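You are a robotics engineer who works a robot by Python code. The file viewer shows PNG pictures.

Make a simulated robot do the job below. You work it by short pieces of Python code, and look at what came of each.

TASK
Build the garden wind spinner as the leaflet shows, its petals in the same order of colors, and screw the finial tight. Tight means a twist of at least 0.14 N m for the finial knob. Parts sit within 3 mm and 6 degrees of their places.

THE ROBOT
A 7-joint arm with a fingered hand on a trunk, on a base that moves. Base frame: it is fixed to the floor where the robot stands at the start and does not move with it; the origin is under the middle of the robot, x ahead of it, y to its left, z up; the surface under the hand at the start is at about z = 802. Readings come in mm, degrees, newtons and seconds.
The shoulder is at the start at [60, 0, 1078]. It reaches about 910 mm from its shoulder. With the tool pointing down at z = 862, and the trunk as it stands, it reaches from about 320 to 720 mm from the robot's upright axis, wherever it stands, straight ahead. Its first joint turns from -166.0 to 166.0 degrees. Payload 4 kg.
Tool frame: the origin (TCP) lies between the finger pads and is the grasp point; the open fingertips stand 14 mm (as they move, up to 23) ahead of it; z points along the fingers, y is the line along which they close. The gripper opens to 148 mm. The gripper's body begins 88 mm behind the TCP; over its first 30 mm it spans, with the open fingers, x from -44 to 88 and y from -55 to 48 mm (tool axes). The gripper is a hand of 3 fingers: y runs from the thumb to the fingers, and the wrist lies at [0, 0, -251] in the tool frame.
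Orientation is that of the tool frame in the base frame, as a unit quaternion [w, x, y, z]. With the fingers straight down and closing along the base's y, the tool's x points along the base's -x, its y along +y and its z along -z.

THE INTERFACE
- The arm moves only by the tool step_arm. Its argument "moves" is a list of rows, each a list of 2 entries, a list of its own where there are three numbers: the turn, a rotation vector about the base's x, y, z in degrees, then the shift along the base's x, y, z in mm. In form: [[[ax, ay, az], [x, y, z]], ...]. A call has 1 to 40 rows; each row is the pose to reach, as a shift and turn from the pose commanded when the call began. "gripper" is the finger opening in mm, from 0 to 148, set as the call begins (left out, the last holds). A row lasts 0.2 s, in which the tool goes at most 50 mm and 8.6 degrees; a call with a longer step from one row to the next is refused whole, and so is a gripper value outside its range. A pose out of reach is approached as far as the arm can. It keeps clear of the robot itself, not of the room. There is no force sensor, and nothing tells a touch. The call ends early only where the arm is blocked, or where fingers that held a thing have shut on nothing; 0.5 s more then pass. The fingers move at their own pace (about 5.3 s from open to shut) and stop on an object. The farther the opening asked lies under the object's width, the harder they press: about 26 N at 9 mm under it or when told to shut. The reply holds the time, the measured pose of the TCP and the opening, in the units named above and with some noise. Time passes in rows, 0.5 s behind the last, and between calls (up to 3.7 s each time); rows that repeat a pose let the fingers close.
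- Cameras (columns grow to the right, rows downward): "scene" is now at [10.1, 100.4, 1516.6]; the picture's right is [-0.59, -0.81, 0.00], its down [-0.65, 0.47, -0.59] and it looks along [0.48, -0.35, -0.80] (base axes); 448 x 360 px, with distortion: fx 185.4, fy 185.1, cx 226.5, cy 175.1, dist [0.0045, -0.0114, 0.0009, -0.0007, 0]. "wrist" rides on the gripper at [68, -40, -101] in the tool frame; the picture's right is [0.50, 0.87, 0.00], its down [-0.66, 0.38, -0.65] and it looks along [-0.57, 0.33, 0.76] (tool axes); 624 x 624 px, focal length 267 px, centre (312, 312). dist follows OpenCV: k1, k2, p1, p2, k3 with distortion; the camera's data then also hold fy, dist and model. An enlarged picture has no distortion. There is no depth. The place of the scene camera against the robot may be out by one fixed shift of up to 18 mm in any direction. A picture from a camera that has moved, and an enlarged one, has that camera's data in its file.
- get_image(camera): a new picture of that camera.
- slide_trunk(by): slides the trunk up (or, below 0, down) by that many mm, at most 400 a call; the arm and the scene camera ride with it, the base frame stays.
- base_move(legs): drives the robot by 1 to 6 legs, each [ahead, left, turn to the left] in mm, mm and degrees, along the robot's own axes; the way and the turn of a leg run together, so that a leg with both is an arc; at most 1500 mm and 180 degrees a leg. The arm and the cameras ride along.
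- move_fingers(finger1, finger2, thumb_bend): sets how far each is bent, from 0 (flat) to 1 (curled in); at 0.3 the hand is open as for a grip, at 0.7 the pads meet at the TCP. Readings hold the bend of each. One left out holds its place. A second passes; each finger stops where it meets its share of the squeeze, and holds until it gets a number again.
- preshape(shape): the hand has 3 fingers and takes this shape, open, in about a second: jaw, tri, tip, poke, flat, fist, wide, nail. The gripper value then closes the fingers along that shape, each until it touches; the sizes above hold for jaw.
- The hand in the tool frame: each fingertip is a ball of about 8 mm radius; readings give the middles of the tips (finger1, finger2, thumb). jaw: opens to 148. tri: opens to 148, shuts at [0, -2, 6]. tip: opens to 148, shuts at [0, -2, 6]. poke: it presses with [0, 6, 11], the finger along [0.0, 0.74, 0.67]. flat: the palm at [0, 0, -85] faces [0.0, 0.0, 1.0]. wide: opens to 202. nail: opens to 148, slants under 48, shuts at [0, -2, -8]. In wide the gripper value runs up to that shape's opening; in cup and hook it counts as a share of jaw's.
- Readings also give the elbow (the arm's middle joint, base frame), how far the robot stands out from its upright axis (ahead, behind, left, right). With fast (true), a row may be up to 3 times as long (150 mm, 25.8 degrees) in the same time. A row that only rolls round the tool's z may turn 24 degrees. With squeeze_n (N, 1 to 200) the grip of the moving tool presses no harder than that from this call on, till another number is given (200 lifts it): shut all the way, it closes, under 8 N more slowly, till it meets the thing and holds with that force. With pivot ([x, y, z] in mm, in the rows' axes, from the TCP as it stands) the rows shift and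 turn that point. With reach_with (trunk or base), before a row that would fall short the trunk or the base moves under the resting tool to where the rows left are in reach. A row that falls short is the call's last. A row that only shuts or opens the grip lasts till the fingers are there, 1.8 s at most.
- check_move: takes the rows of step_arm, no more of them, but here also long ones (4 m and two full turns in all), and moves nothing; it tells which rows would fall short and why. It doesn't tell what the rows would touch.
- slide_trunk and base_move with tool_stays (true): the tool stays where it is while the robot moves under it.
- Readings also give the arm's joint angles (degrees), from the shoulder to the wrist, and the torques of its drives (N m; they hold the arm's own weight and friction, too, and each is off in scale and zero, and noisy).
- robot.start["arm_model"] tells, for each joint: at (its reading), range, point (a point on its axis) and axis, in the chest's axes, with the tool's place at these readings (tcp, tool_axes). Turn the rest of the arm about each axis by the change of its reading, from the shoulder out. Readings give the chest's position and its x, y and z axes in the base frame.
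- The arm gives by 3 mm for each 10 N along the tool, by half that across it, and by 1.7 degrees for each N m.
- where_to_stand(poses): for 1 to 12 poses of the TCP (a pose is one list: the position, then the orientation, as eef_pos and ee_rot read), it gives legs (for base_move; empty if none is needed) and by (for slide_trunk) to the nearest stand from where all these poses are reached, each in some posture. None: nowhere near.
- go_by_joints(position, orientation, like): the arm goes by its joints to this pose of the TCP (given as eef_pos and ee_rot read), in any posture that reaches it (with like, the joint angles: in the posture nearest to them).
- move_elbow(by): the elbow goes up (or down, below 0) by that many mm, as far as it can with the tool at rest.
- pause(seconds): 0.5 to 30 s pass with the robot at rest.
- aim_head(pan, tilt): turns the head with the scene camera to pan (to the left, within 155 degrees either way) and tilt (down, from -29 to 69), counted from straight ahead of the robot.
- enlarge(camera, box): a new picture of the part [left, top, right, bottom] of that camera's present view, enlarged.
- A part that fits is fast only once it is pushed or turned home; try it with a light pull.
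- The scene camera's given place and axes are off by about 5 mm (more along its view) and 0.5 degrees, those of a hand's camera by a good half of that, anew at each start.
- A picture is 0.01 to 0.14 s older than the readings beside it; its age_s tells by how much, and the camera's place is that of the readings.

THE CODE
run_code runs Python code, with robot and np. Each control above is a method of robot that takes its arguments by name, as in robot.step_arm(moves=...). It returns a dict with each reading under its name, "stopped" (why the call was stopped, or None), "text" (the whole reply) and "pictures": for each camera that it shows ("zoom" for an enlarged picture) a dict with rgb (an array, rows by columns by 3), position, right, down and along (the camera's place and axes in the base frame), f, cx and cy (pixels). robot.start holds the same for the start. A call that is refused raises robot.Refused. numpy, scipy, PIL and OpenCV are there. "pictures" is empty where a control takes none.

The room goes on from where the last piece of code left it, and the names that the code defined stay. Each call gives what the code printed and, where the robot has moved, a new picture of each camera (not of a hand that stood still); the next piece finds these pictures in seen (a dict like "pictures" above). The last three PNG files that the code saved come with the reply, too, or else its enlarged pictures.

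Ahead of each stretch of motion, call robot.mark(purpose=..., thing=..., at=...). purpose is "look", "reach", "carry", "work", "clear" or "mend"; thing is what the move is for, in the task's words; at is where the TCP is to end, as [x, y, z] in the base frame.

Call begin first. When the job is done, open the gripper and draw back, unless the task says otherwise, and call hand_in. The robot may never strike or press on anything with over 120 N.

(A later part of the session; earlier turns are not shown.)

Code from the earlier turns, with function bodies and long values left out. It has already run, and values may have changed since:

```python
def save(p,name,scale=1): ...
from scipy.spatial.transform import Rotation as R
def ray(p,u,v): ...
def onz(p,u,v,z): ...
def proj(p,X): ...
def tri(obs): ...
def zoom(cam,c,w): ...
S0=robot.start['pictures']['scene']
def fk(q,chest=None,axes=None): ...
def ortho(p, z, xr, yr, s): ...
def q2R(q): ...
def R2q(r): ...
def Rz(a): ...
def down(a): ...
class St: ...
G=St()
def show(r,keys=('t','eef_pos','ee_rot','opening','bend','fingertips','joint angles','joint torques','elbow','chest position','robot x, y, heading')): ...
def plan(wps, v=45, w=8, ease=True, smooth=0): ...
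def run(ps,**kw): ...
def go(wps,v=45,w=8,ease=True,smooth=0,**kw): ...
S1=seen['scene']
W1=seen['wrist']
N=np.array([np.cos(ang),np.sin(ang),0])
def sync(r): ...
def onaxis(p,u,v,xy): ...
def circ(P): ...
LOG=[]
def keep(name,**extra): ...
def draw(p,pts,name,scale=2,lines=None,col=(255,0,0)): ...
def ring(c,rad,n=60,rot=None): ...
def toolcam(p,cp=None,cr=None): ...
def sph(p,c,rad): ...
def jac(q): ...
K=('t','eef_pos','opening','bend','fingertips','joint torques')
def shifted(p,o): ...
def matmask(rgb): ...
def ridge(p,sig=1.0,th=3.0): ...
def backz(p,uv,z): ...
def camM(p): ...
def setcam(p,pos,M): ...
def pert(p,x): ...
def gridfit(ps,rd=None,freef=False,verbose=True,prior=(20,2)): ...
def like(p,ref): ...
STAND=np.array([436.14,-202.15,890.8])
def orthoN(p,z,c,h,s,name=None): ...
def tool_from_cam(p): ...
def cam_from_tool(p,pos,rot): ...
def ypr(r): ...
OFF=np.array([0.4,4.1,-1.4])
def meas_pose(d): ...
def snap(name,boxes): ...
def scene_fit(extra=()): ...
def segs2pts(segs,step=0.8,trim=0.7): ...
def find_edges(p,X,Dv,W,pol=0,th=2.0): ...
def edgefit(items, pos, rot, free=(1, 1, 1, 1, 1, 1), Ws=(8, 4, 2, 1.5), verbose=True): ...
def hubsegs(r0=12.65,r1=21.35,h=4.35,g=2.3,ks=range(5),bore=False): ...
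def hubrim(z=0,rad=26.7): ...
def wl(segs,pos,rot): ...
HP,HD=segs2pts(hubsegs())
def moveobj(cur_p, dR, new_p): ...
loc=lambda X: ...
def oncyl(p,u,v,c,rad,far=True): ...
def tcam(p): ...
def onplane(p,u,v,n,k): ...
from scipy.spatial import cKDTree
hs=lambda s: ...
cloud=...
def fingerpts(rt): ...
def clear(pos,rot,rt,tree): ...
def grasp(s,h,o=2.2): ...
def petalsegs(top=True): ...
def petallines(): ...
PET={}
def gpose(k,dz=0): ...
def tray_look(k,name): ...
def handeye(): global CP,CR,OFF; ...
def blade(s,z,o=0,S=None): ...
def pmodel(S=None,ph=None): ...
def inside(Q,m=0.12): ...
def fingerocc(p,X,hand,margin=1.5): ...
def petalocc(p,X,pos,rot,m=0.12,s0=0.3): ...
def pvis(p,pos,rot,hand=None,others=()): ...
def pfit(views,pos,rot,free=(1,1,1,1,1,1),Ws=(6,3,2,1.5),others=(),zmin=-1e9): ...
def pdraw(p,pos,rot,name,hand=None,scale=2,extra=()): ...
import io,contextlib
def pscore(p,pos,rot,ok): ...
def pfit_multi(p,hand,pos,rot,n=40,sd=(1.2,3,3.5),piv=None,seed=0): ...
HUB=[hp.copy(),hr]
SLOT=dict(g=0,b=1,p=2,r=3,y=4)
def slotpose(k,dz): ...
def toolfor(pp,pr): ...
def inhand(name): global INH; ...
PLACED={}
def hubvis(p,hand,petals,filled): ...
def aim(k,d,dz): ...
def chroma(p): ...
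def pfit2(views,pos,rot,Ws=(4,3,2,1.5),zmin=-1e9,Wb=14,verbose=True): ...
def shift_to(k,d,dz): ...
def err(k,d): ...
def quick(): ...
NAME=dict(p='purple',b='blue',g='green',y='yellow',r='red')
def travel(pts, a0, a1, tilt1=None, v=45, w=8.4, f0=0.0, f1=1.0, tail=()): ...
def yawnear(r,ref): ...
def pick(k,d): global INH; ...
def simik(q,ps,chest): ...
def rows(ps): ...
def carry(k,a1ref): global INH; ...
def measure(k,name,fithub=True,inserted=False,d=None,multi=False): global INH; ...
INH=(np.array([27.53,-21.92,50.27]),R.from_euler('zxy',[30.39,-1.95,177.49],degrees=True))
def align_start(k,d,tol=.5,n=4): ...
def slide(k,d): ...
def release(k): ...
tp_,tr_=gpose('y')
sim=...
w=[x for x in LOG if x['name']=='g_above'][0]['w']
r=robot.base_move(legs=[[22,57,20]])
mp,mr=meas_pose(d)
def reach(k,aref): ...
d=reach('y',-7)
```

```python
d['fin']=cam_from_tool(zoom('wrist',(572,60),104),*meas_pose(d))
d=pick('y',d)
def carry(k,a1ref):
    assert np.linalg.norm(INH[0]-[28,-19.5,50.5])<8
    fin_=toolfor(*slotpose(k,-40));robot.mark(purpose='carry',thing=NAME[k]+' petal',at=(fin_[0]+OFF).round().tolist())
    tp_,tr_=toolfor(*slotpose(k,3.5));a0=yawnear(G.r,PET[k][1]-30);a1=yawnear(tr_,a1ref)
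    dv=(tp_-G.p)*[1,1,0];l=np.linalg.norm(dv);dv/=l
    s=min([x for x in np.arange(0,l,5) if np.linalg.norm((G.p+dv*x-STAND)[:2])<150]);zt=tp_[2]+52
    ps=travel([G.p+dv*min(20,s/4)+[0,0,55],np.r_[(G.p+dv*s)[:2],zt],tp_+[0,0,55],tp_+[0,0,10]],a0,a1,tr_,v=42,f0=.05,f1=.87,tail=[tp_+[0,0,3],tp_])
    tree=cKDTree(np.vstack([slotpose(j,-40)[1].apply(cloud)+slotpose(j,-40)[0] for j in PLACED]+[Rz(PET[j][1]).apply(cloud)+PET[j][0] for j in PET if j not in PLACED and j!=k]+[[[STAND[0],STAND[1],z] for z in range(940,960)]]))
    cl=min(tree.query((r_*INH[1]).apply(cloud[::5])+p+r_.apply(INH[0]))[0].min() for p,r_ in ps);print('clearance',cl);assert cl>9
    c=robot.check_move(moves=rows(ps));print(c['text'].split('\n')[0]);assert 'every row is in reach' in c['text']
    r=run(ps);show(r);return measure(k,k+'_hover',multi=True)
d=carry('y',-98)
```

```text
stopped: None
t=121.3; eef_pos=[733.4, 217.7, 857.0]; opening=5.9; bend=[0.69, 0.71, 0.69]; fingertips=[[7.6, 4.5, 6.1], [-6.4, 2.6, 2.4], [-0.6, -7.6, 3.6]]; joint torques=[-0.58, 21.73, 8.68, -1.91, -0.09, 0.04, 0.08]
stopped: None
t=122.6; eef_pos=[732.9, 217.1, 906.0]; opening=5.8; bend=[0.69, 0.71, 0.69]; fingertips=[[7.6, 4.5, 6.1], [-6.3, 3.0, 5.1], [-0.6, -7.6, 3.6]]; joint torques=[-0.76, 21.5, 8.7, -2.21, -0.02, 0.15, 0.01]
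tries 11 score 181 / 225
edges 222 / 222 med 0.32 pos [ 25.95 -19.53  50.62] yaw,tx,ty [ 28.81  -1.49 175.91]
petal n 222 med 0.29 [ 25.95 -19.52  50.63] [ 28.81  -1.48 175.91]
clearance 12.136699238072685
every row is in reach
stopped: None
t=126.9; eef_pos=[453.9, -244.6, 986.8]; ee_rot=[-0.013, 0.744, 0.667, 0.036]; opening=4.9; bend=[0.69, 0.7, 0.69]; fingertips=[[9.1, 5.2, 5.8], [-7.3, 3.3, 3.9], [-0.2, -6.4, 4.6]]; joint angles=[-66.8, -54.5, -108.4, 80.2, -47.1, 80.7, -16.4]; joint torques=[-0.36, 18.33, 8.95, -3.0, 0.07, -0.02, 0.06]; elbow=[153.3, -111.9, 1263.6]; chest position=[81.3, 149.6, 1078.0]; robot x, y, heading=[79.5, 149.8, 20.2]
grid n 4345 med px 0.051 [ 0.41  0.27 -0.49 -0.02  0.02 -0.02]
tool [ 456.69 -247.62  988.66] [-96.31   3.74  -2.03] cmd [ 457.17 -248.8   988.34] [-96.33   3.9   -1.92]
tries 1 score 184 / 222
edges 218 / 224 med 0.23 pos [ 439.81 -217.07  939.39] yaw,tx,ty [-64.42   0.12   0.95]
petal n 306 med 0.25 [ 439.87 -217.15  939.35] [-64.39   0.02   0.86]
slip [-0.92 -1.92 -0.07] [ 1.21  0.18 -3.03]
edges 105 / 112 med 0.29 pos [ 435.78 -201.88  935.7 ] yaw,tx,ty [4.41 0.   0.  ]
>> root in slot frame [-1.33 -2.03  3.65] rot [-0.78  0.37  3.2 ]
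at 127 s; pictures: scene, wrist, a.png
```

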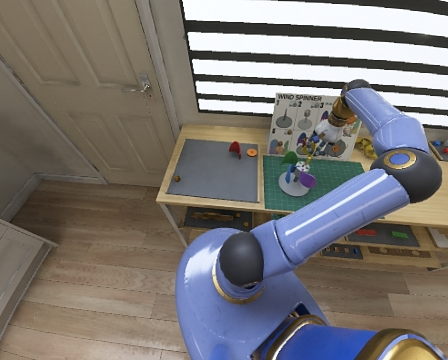

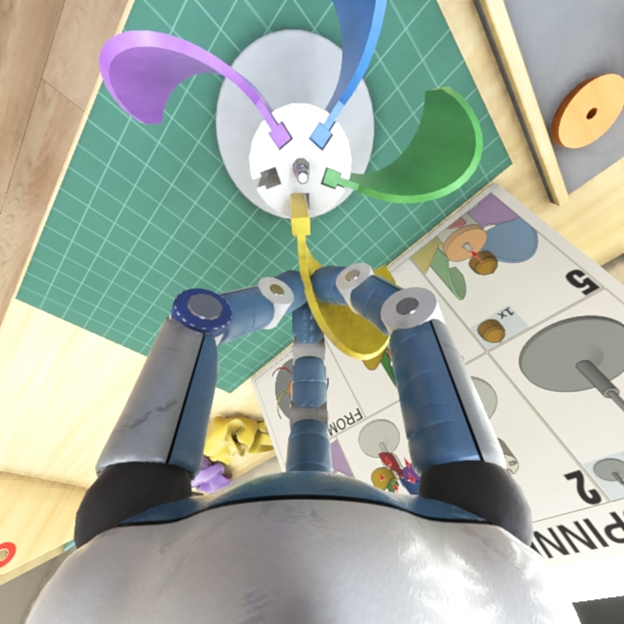

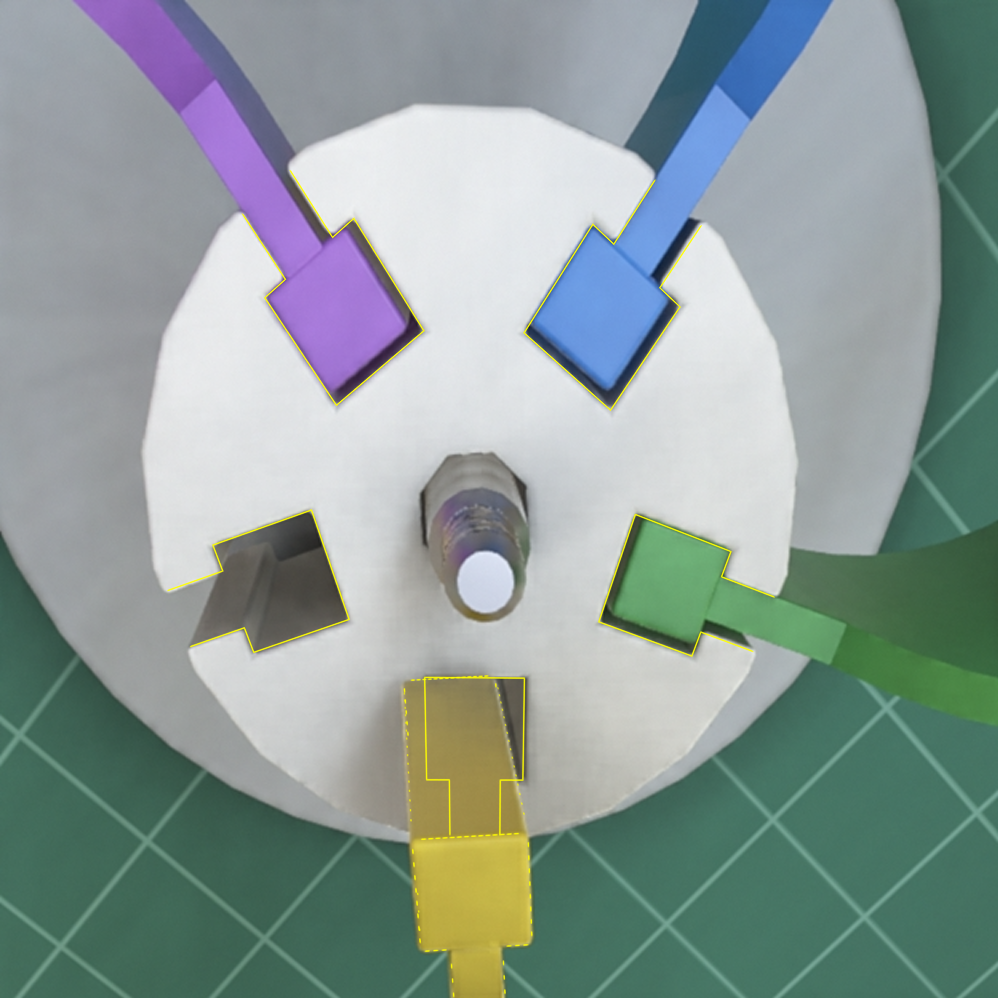

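```python
d=align_start('y',d)
```

```text
align [-1.25 -0.63  3.11] [-0.64  1.77 -0.44] [-0.56  0.74  0.63]
align [1.51 0.77 0.89] [ 0.46 -1.33  0.22] [-0.17  0.82  0.72]
align [-1.15 -0.54  2.65] [-0.98  1.43 -0.01] [0.1  0.94 0.86]
align [1.02 0.69 0.69] [ 0.63 -1.43 -0.14] [-0.29  1.17  0.98]
at 130 s; pictures: scene, wrist, a.png
```

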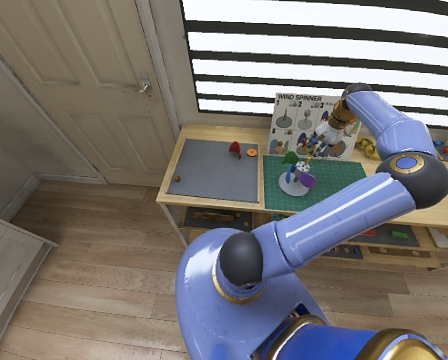

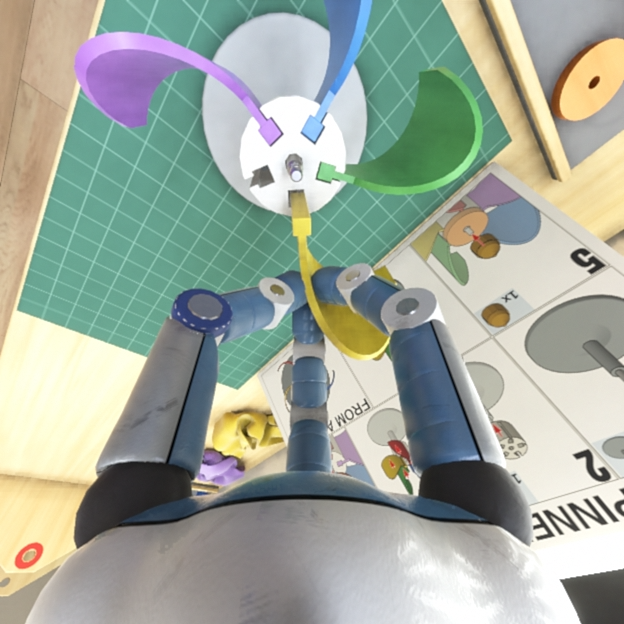

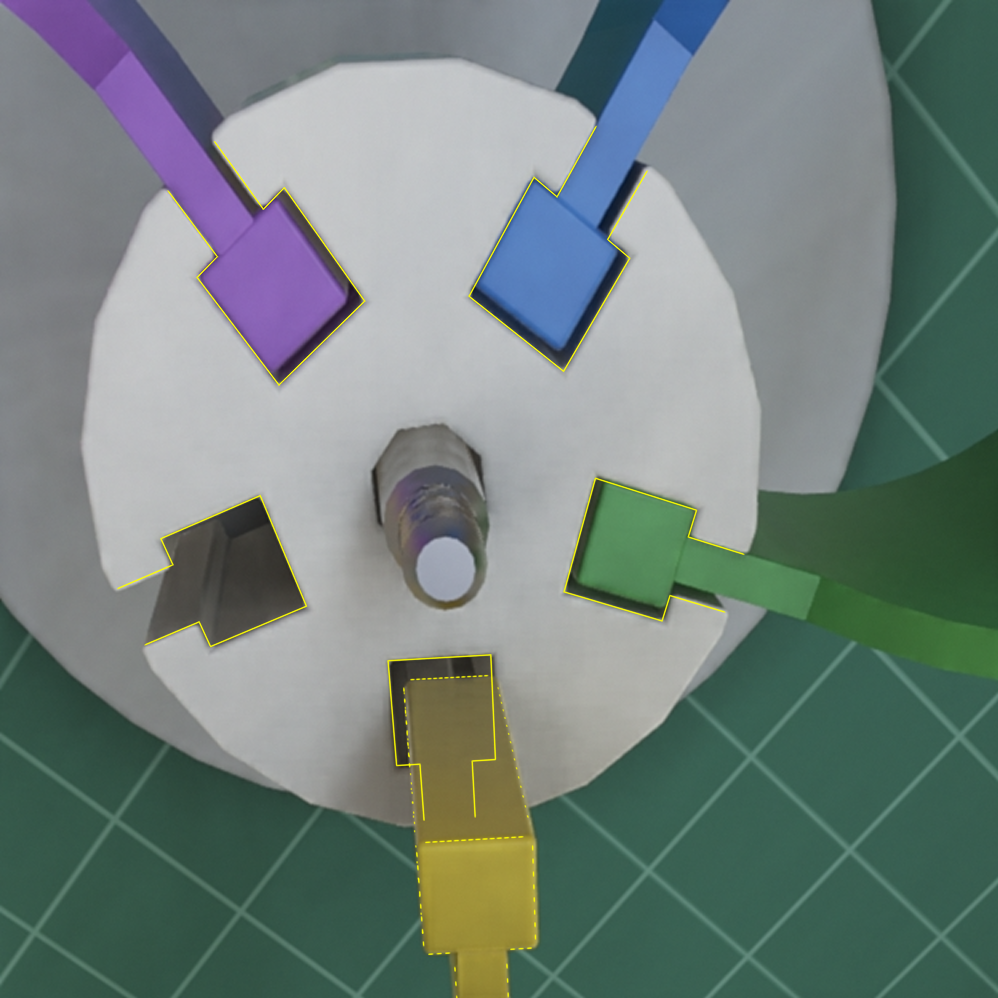

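```python
def chroma(p):
    g=p['rgb'].astype(np.float32);c=(g-g.mean(2,keepdims=True))*2
    q={k:v for k,v in p.items() if k[0]!='_'};q['rgb']=c;return q
good=INH
for e in [x for x in LOG if x['name'] in('y_hover','y_al')]:
    INH=good
    with contextlib.redirect_stdout(io.StringIO()): measure('y','',d=e)
    print(INH[0],INH[1].as_euler('zxy',degrees=True),*err('y',e))
d=e
```

```text
[ 25.03 -21.44  50.57] [ 31.92  -2.46 175.98] [-1.32 -2.04  3.65] [-0.77  0.37  3.2 ]
[ 24.92 -21.7   50.32] [ 32.11  -2.67 175.86] [ 0.1  -0.44  2.21] [-0.12  0.29 -0.01]
[ 25.04 -21.44  50.28] [ 31.74  -2.65 175.91] [1.6  0.78 0.85] [ 0.49 -1.43  0.25]
[ 25.07 -22.14  49.76] [ 31.96  -3.44 176.08] [ 0.01 -0.42  1.89] [-0.55  0.18  0.41]
[ 25.09 -21.5   50.13] [ 31.65  -2.94 175.94] [1.12 0.7  0.64] [ 0.65 -1.55 -0.13]
at 130 s; pictures: a.png
```

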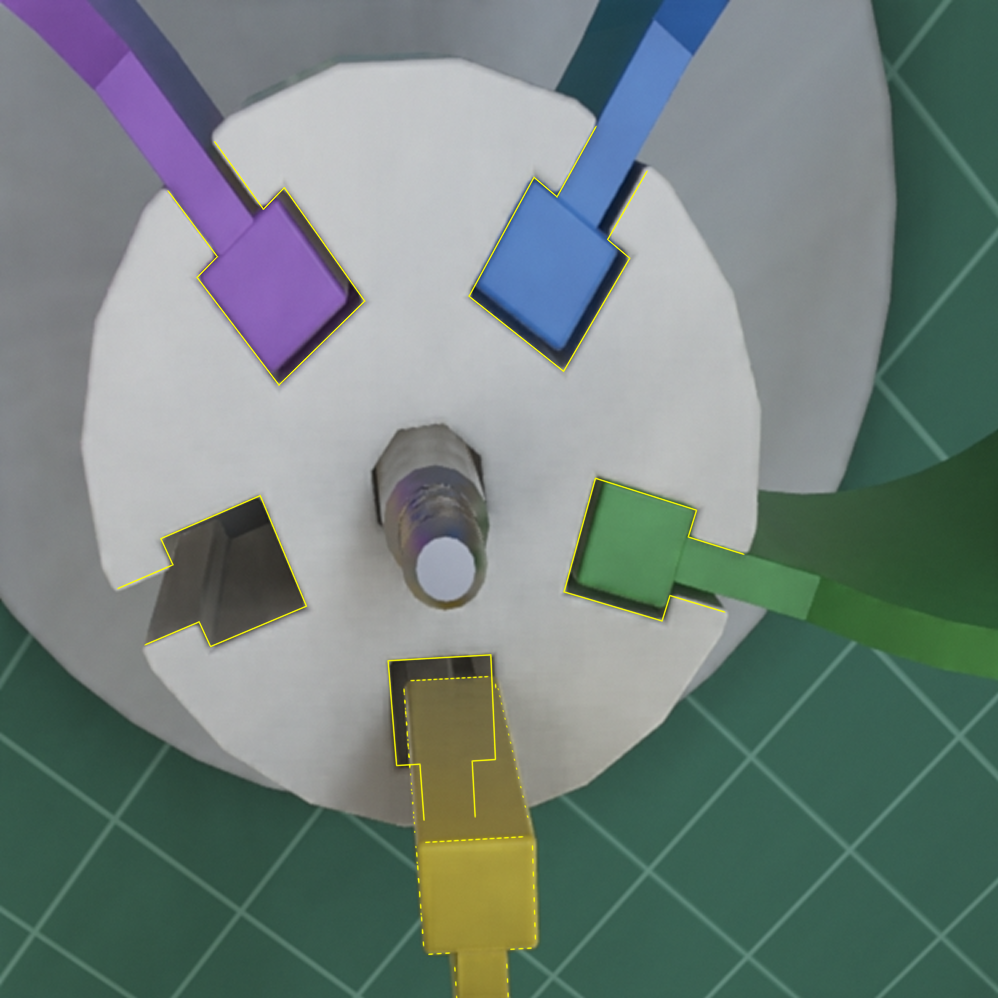

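```python
d=align_start('y',d,n=2)
```

```text
align [0.08 0.57 1.26] [ 0.71 -0.55 -0.22] [-0.42  1.43  1.22]
align [-0.16 -0.72  1.45] [-0.87  0.93  0.37] [0.03 1.03 0.63]
at 131 s; pictures: scene, wrist, a.png
```

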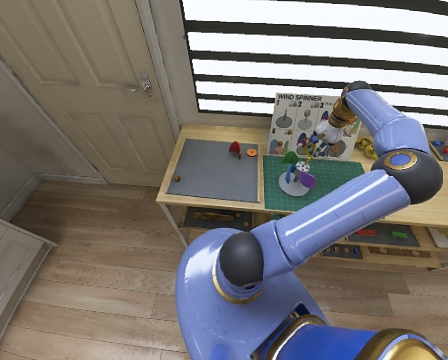

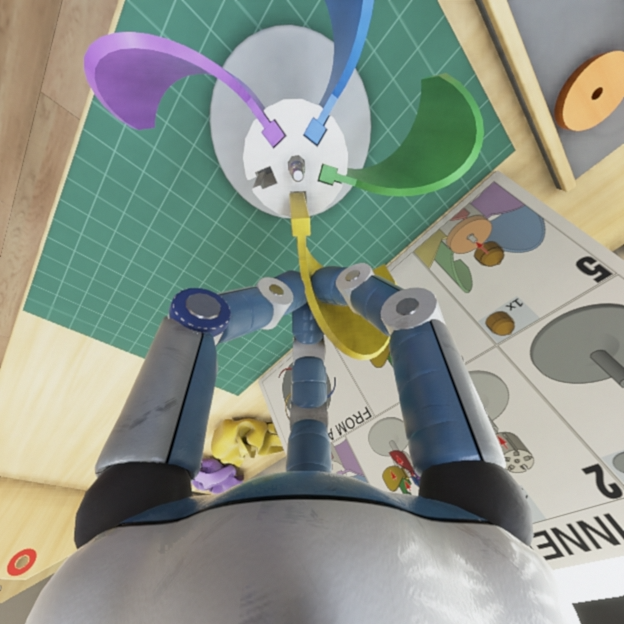

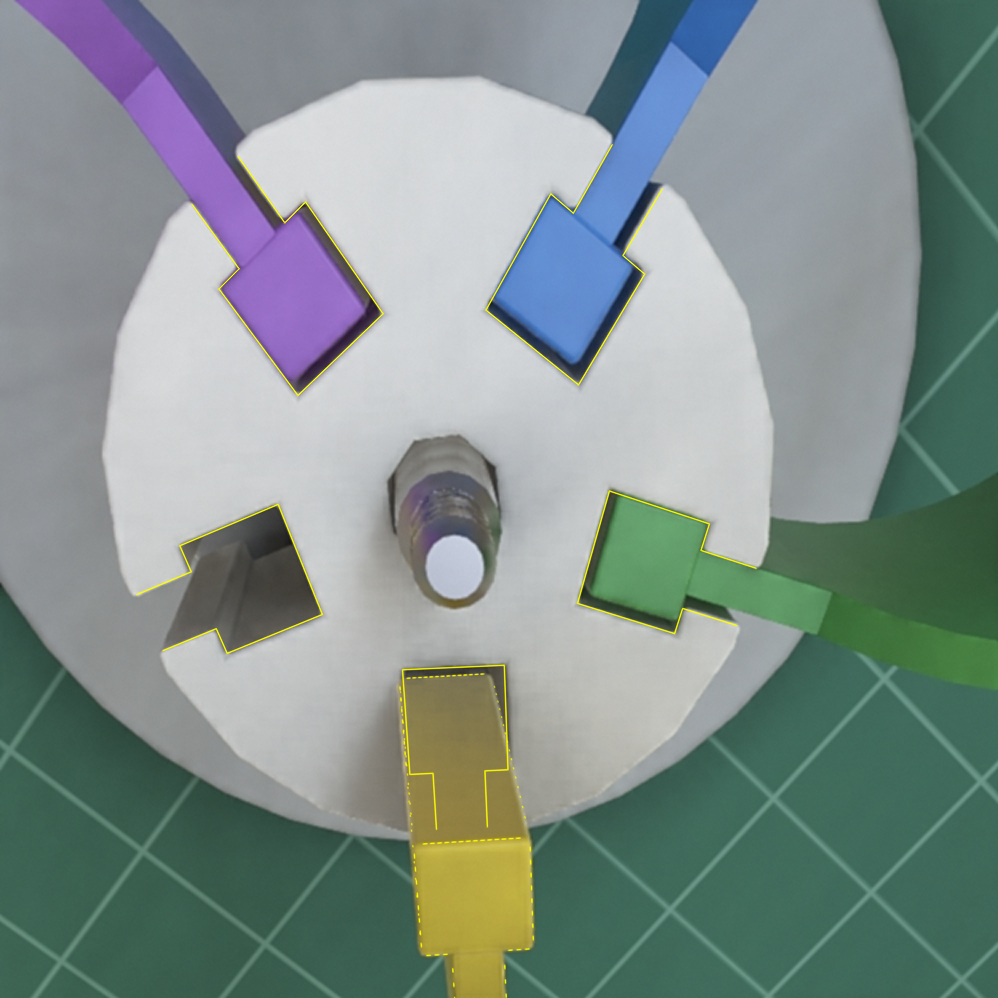

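```python
def enter(k,names):
    global INH
    E=[x for x in LOG if x['name'] in names]
    ip=np.array([e['T'][1].inv().apply(e['petal'][0]-e['T'][0]) for e in E]);ir=R.concatenate([e['T'][1].inv()*e['petal'][1] for e in E]);te=np.array([e['T'][0]-e['p'] for e in E]);re=R.concatenate([e['T'][1]*e['rot'].inv() for e in E]).mean()
    print(ip,te);INH=(np.median(ip,0),ir.mean());t_=.6*te.mean(0)+.4*te[-1]
    tp_,tr_=toolfor(*slotpose(k,0));tp_=tp_-t_;tr_=re.inv()*tr_;print('shift',tp_-G.p,np.degrees((tr_*G.r.inv()).as_rotvec()))
    r=run([(tp_+[0,0,h],tr_) for h in (1.5,.8,-.2,-1.3,-2.5)]);show(r,K);return measure(k,k+'_in1',inserted=True)
d=enter('y',('y_hover','y_al'))
```

```text
[[ 25.03 -21.44  50.57]
 [ 24.92 -21.7   50.32]
 [ 25.04 -21.44  50.28]
 [ 25.07 -22.14  49.76]
 [ 25.09 -21.5   50.13]
 [ 25.02 -21.08  50.52]
 [ 25.16 -21.9   49.99]] [[-0.48  1.18  0.32]
 [-0.56  0.74  0.63]
 [-0.17  0.82  0.72]
 [ 0.1   0.94  0.86]
 [-0.29  1.17  0.98]
 [-0.42  1.43  1.22]
 [ 0.03  1.03  0.63]]
shift [-0.3   0.37 -0.96] [-0.3  -0.63 -0.35]
stopped: None
t=132.9; eef_pos=[453.1, -245.7, 980.0]; opening=4.7; bend=[0.69, 0.7, 0.69]; fingertips=[[9.1, 5.2, 5.8], [-7.2, 4.9, 4.5], [0.2, -7.0, 6.0]]; joint torques=[-0.58, 17.66, 9.02, -3.03, 0.03, -0.06, 0.07]
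grid n 4288 med px 0.05 [ 0.99  0.18  0.22  0.04 -0.02 -0.02]
tool [ 456.61 -249.06  982.39] [-99.43   3.62  -3.26] cmd [ 456.64 -249.86  981.89] [-99.3    3.58  -3.35]
petal n 285 med 0.26 [ 442.26 -217.47  933.28] [-67.8   0.3   0.2]
slip [ 0.26 -0.05 -0.17] [0.03 0.19 0.22]
edges 104 / 104 med 0.3 pos [ 435.8  -201.87  935.7 ] yaw,tx,ty [4.46 0.   0.  ]
>> root in slot frame [-0.11  0.01 -2.42] rot [-0.07  0.36 -0.26]
at 133 s; pictures: scene, wrist, a.png
```

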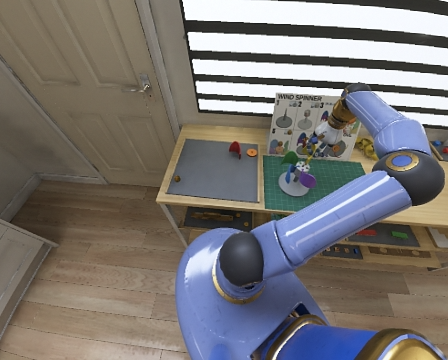

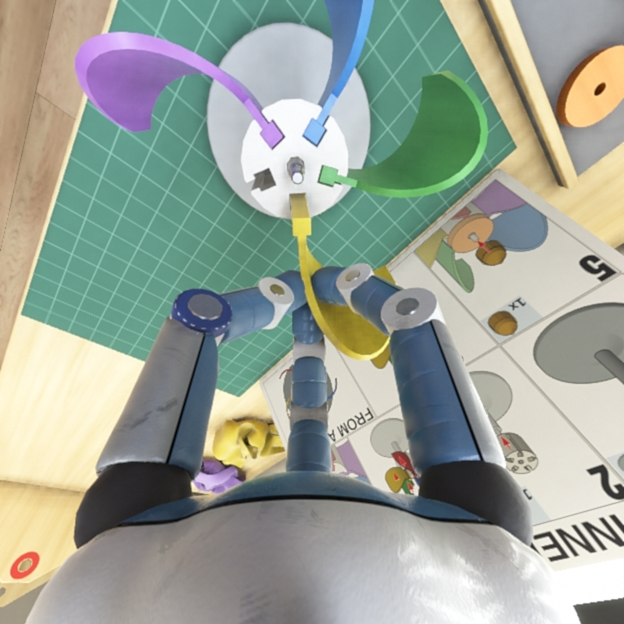

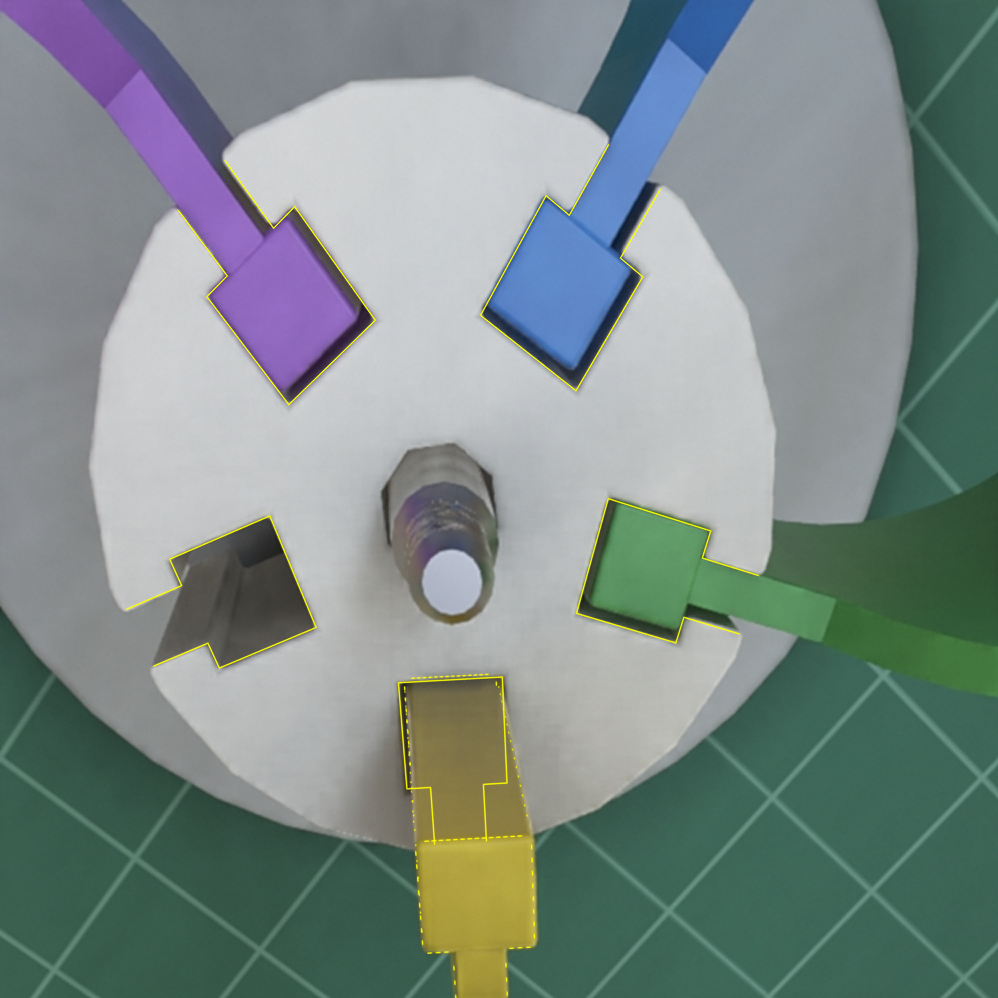

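```python
d=slide('y',d);assert err('y',d)[0][2]<-38.6
d=release('y');d=reach('r',-99)
```

```text
stopped: None
t=135.0; eef_pos=[453.7, -246.0, 942.2]; opening=4.8; bend=[0.69, 0.7, 0.69]; fingertips=[[7.9, 4.4, 6.1], [-7.2, 4.9, 4.5], [0.2, -7.0, 6.0]]; joint torques=[-0.8, 16.44, 8.05, -2.34, 0.2, 0.25, 0.03]
grid n 4218 med px 0.044 [ 0.53  0.17  0.2   0.07 -0.04  0.01]
tool [ 456.79 -249.18  944.23] [-99.44   3.61  -3.27] cmd [ 456.64 -249.86  943.3 ] [-99.3    3.58  -3.35]
petal n 109 med 0.19 [ 442.09 -216.61  896.31] [-68.29   1.26   0.99]
slip [ 1.   -0.47 -1.15] [0.92 0.79 0.59]
edges 110 / 113 med 0.35 pos [ 436.24 -202.57  935.7 ] yaw,tx,ty [4.06 0.   0.  ]
>> root in slot frame [ -1.79   0.15 -39.39] rot [-0.45  1.54 -0.36]
stopped: None
t=137.9; eef_pos=[453.9, -244.7, 1002.2]; opening=29.9; bend=[0.62, 0.62, 0.62]; fingertips=[[20.3, 11.8, 5.8], [-20.1, 11.4, 5.5], [-0.1, -23.1, 6.8]]; joint torques=[-0.81, 16.69, 8.17, -3.19, -0.05, 0.02, 0.05]
grid n 4097 med px 0.054 [ 0.74  0.63 -0.28  0.05  0.01 -0.03]
tool [ 456.64 -247.9  1003.04] [-99.31   0.16  -0.09] cmd [ 456.64 -249.86 1001.3 ] [-99.3   0.    0. ]
edges 124 / 124 med 0.38 pos [ 435.68 -201.88  935.7 ] yaw,tx,ty [4.42 0.   0.  ]
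every row is in reach
stopped: None
t=140.4; eef_pos=[679.7, -12.0, 899.4]; ee_rot=[-0.001, 0.414, 0.91, 0.0]; opening=29.9; bend=[0.62, 0.62, 0.62]; fingertips=[[20.3, 11.8, 5.8], [-20.1, 11.4, 5.5], [-0.1, -23.1, 6.8]]; joint angles=[-108.5, -66.9, -111.5, 72.6, -61.0, 78.3, -27.5]; joint torques=[-0.22, 20.25, 9.07, -2.08, 0.01, -0.06, 0.03]; elbow=[358.1, -57.5, 1198.0]; chest position=[81.4, 149.8, 1078.0]; robot x, y, heading=[79.5, 149.8, 20.2]
meas [681.55 -15.71 900.53] [-48.87  -0.03   0.07] cmd [680.45 -15.64 899.08] [-48.69   0.     0.  ]
edges 261 / 280 med 0.49 pos [647.08  -7.63 808.08] yaw,tx,ty [-19.15   0.     0.  ]
was (array([646.23,  -6.96, 808.08]), np.float64(-18.691470664518295))
at 140 s; pictures: scene, wrist, a.png, b.png, c.png
```

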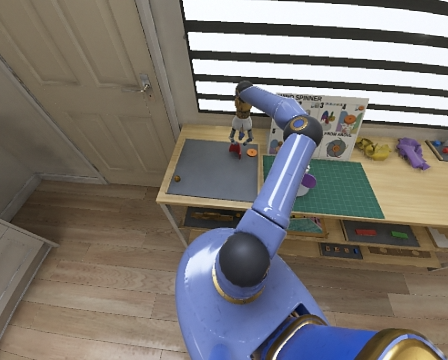

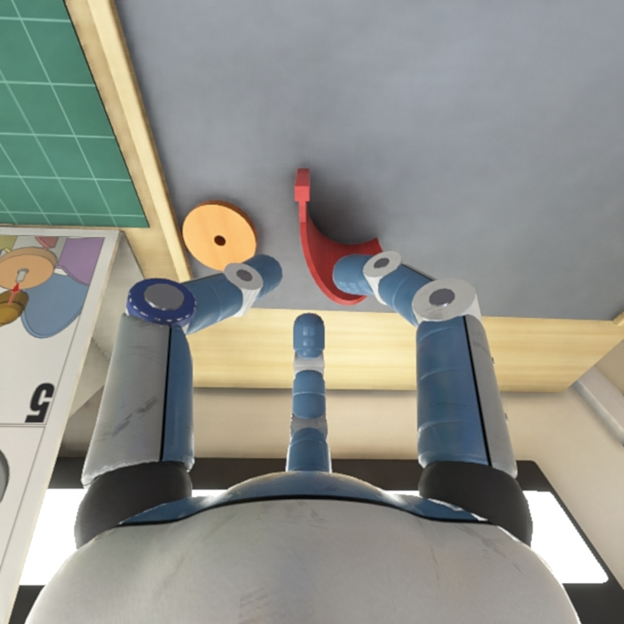

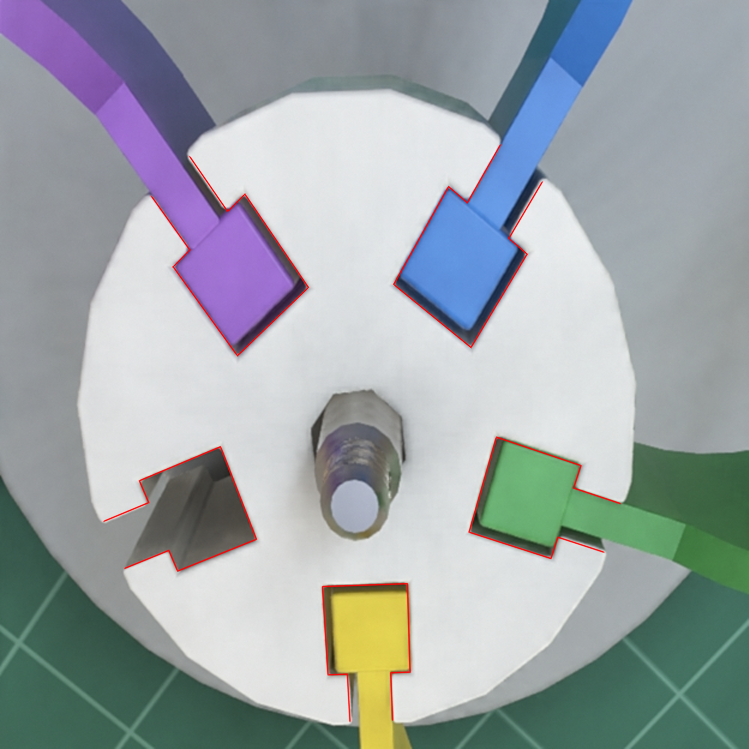

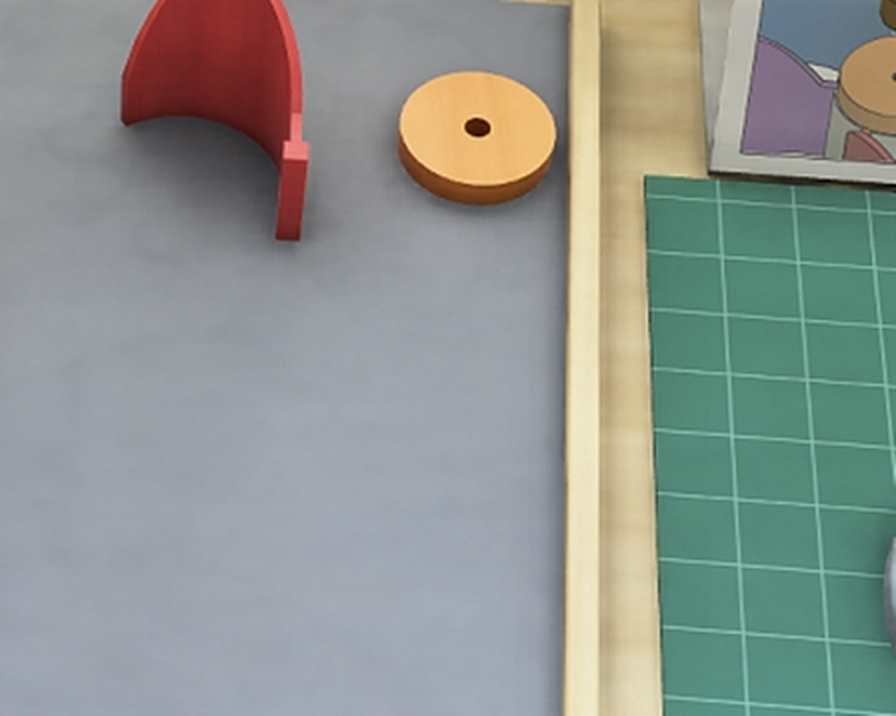

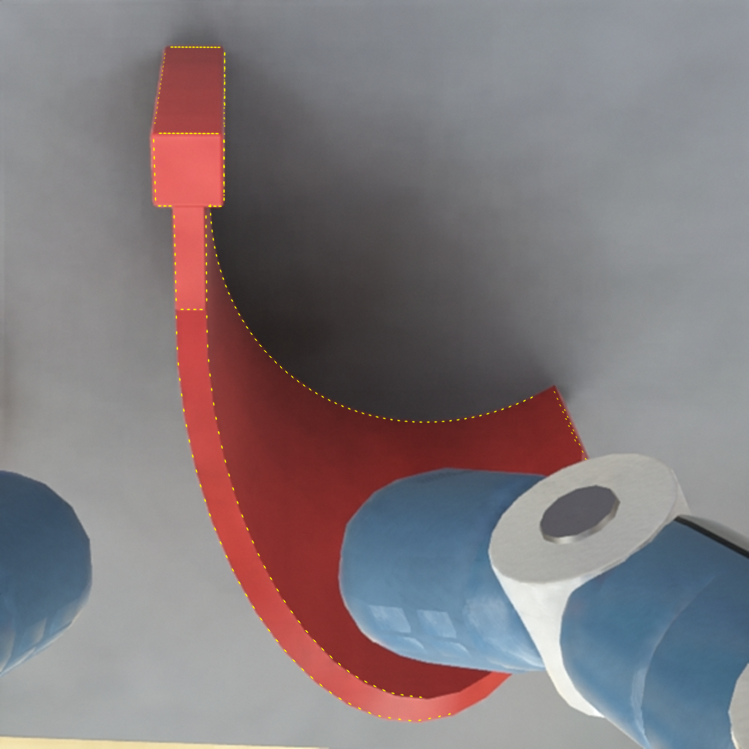

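```python
w=cam_from_tool(d['w'],*meas_pose(d));camR=pert(w,gridfit([w,like(zoom('wrist',(75,75),150),w),like(zoom('wrist',(75,170),150),w)],prior=(3,.5)))
capR=like(zoom('wrist',(195,225),160),camR)
d=pick('r',d)
d=carry('r',-170)
```

```text
grid n 5908 med px 0.064 [-0.72  1.12 -0.9  -0.12 -0.06  0.01]
stopped: None
t=144.1; eef_pos=[677.9, -12.0, 856.4]; opening=3.2; bend=[0.69, 0.71, 0.69]; fingertips=[[8.4, 5.0, 4.2], [-6.9, 3.3, 5.0], [-0.4, -7.8, 4.7]]; joint torques=[-0.72, 20.82, 9.32, -2.15, -0.05, 0.0, 0.04]
stopped: None
t=145.3; eef_pos=[679.0, -13.1, 905.8]; opening=3.8; bend=[0.69, 0.71, 0.69]; fingertips=[[10.4, 5.4, 4.9], [-6.2, 4.5, 4.9], [-0.4, -7.8, 4.7]]; joint torques=[-1.04, 20.0, 9.22, -2.54, -0.05, 0.12, 0.02]
tries 1 score 212 / 225
edges 220 / 226 med 0.23 pos [ 28.53 -20.37  49.5 ] yaw,tx,ty [ 29.5   -1.31 177.94]
petal n 220 med 0.21 [ 28.53 -20.38  49.5 ] [ 29.5   -1.31 177.94]
clearance 9.480033983687722
every row is in reach
stopped: None
t=150.0; eef_pos=[394.2, -232.0, 987.3]; ee_rot=[0.011, 0.995, 0.096, 0.02]; opening=3.4; bend=[0.69, 0.7, 0.69]; fingertips=[[8.9, 4.8, 4.4], [-6.2, 4.5, 4.9], [-0.4, -7.8, 4.7]]; joint angles=[-58.2, -38.4, -117.4, 96.7, -36.3, 65.4, 49.2]; joint torques=[-0.74, 14.39, 6.94, -3.9, 0.06, -0.11, 0.01]; elbow=[126.3, -54.8, 1333.4]; chest position=[81.3, 149.6, 1078.0]; robot x, y, heading=[79.5, 149.8, 20.2]
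grid n 3129 med px 0.059 [ 0.65 -0.6  -1.   -0.05  0.04  0.04]
tool [ 396.76 -236.22  988.17] [-168.93   -1.06   -2.26] cmd [ 396.64 -237.55  988.09] [-169.04   -0.9    -2.27]
tries 1 score 182 / 226
edges 215 / 232 med 0.31 pos [ 423.38 -211.07  939.77] yaw,tx,ty [-139.02    0.24   -1.21]
petal n 318 med 0.28 [ 423.08 -211.42  939.45] [-138.81   -0.21   -1.01]
slip [ 0.33 -0.18 -0.24] [-0.22  1.   -0.66]
edges 81 / 82 med 0.25 pos [ 435.67 -201.85  935.7 ] yaw,tx,ty [4.37 0.   0.  ]
>> root in slot frame [-1.22 -0.87  3.75] rot [0.81 0.63 0.82]
at 150 s; pictures: scene, wrist, a.png
```

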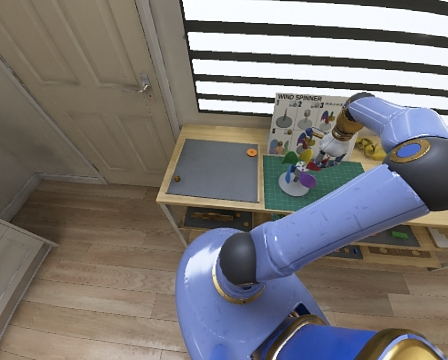

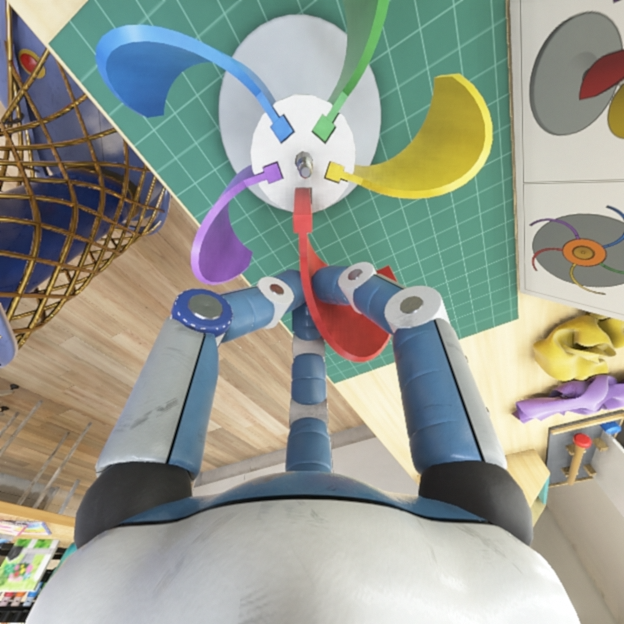

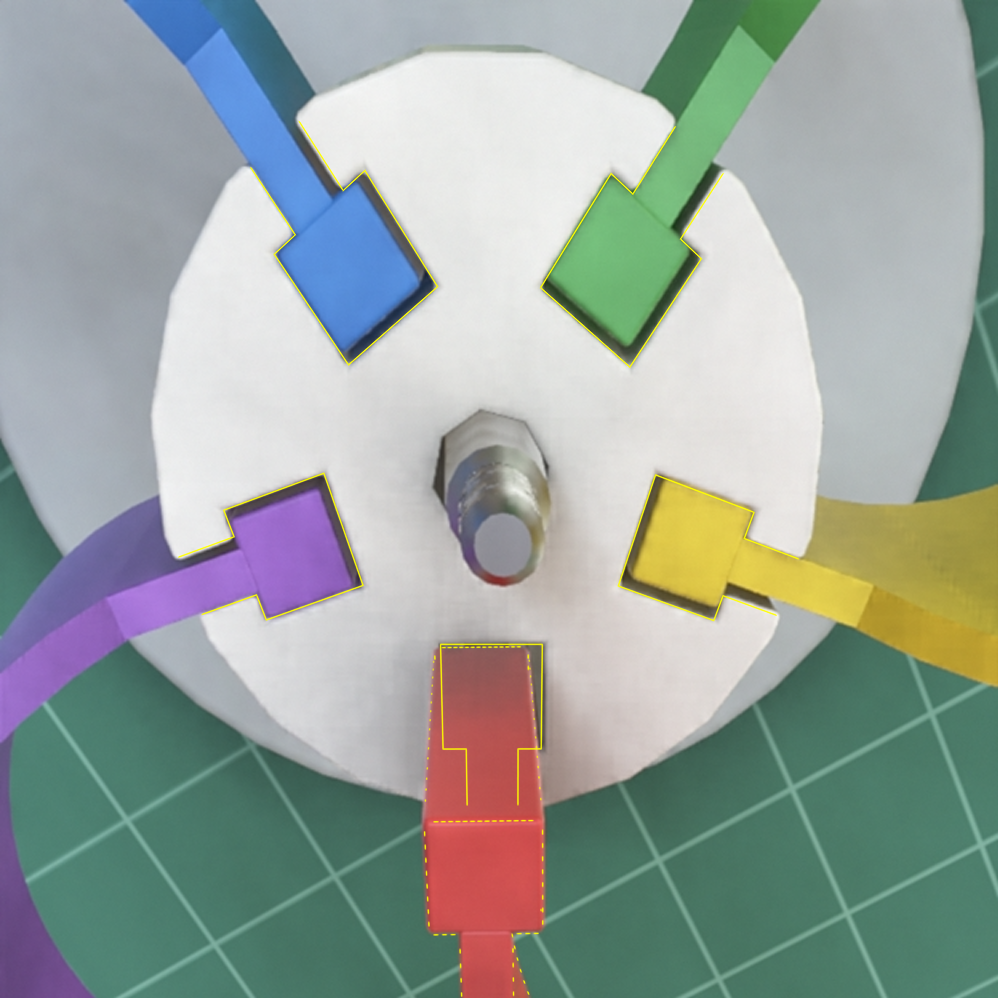

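```python
r=go([aim('r',d,1.7)],v=2.5,w=2,ease=False);d=measure('r','r_al');print(d['T'][0]-G.p)
```

```text
grid n 3174 med px 0.056 [ 0.84 -0.08  0.11 -0.11 -0.08  0.05]
tool [ 397.16 -237.94  986.7 ] [-169.97   -0.86   -1.41] cmd [ 396.76 -238.81  986.41] [-169.86   -0.71   -1.26]
petal n 314 med 0.27 [ 423.21 -213.29  937.88] [-139.76    0.09   -0.15]
slip [ 0.03 -0.11 -0.18] [ 0.08 -0.   -0.08]
edges 81 / 81 med 0.22 pos [ 435.63 -201.83  935.7 ] yaw,tx,ty [4.37 0.   0.  ]
>> root in slot frame [-0.11  0.69  2.18] rot [ 0.03  0.17 -0.13]
[0.4  0.87 0.3 ]
at 151 s; pictures: scene, wrist, a.png
```

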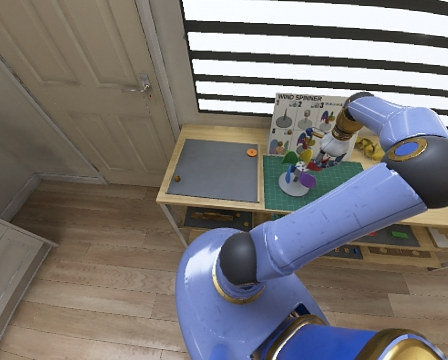

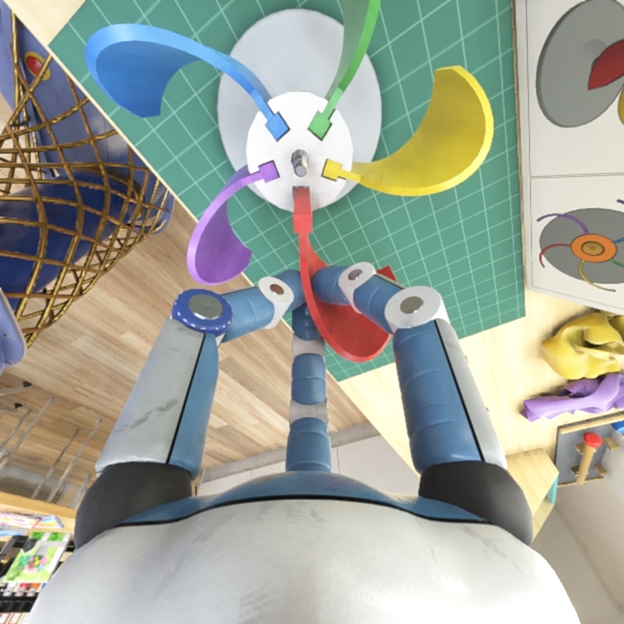

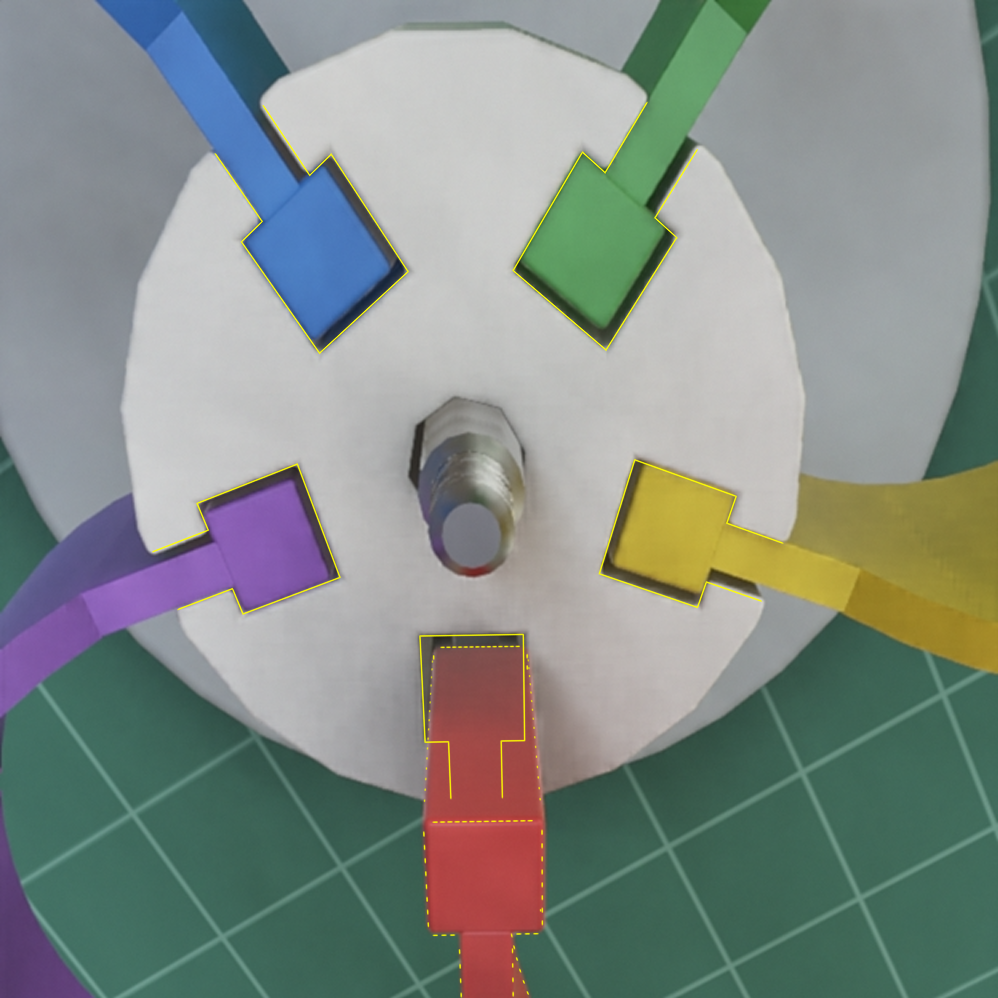

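```python
d=enter('r',('r_hover','r_al'))
```

```text
[[ 28.86 -20.56  49.25]
 [ 28.89 -20.67  49.07]] [[0.12 1.33 0.07]
 [0.4  0.87 0.3 ]]
shift [-0.24  0.34 -1.93] [-0.04  0.07  0.07]
stopped: None
t=152.2; eef_pos=[394.3, -234.4, 981.4]; opening=3.8; bend=[0.69, 0.7, 0.69]; fingertips=[[8.9, 4.8, 4.4], [-6.2, 4.5, 4.9], [0.0, -7.6, 4.7]]; joint torques=[-0.67, 14.53, 6.72, -3.79, -0.03, -0.11, 0.06]
grid n 3133 med px 0.055 [-0.19 -0.1  -0.52 -0.15  0.   -0.  ]
tool [ 397.17 -238.13  982.74] [-169.93   -0.86   -1.39] cmd [ 396.52 -238.47  981.97] [-169.79   -0.75   -1.18]
petal n 280 med 0.23 [ 423.12 -212.87  934.32] [-139.59    0.64   -0.2 ]
slip [ 0.06 -0.65 -0.51] [ 0.57  0.17 -0.16]
edges 80 / 80 med 0.28 pos [ 435.64 -201.84  935.7 ] yaw,tx,ty [4.39 0.   0.  ]
>> root in slot frame [-0.31  0.29 -1.38] rot [-0.36  0.57  0.02]
at 152 s; pictures: scene, wrist, a.png
```

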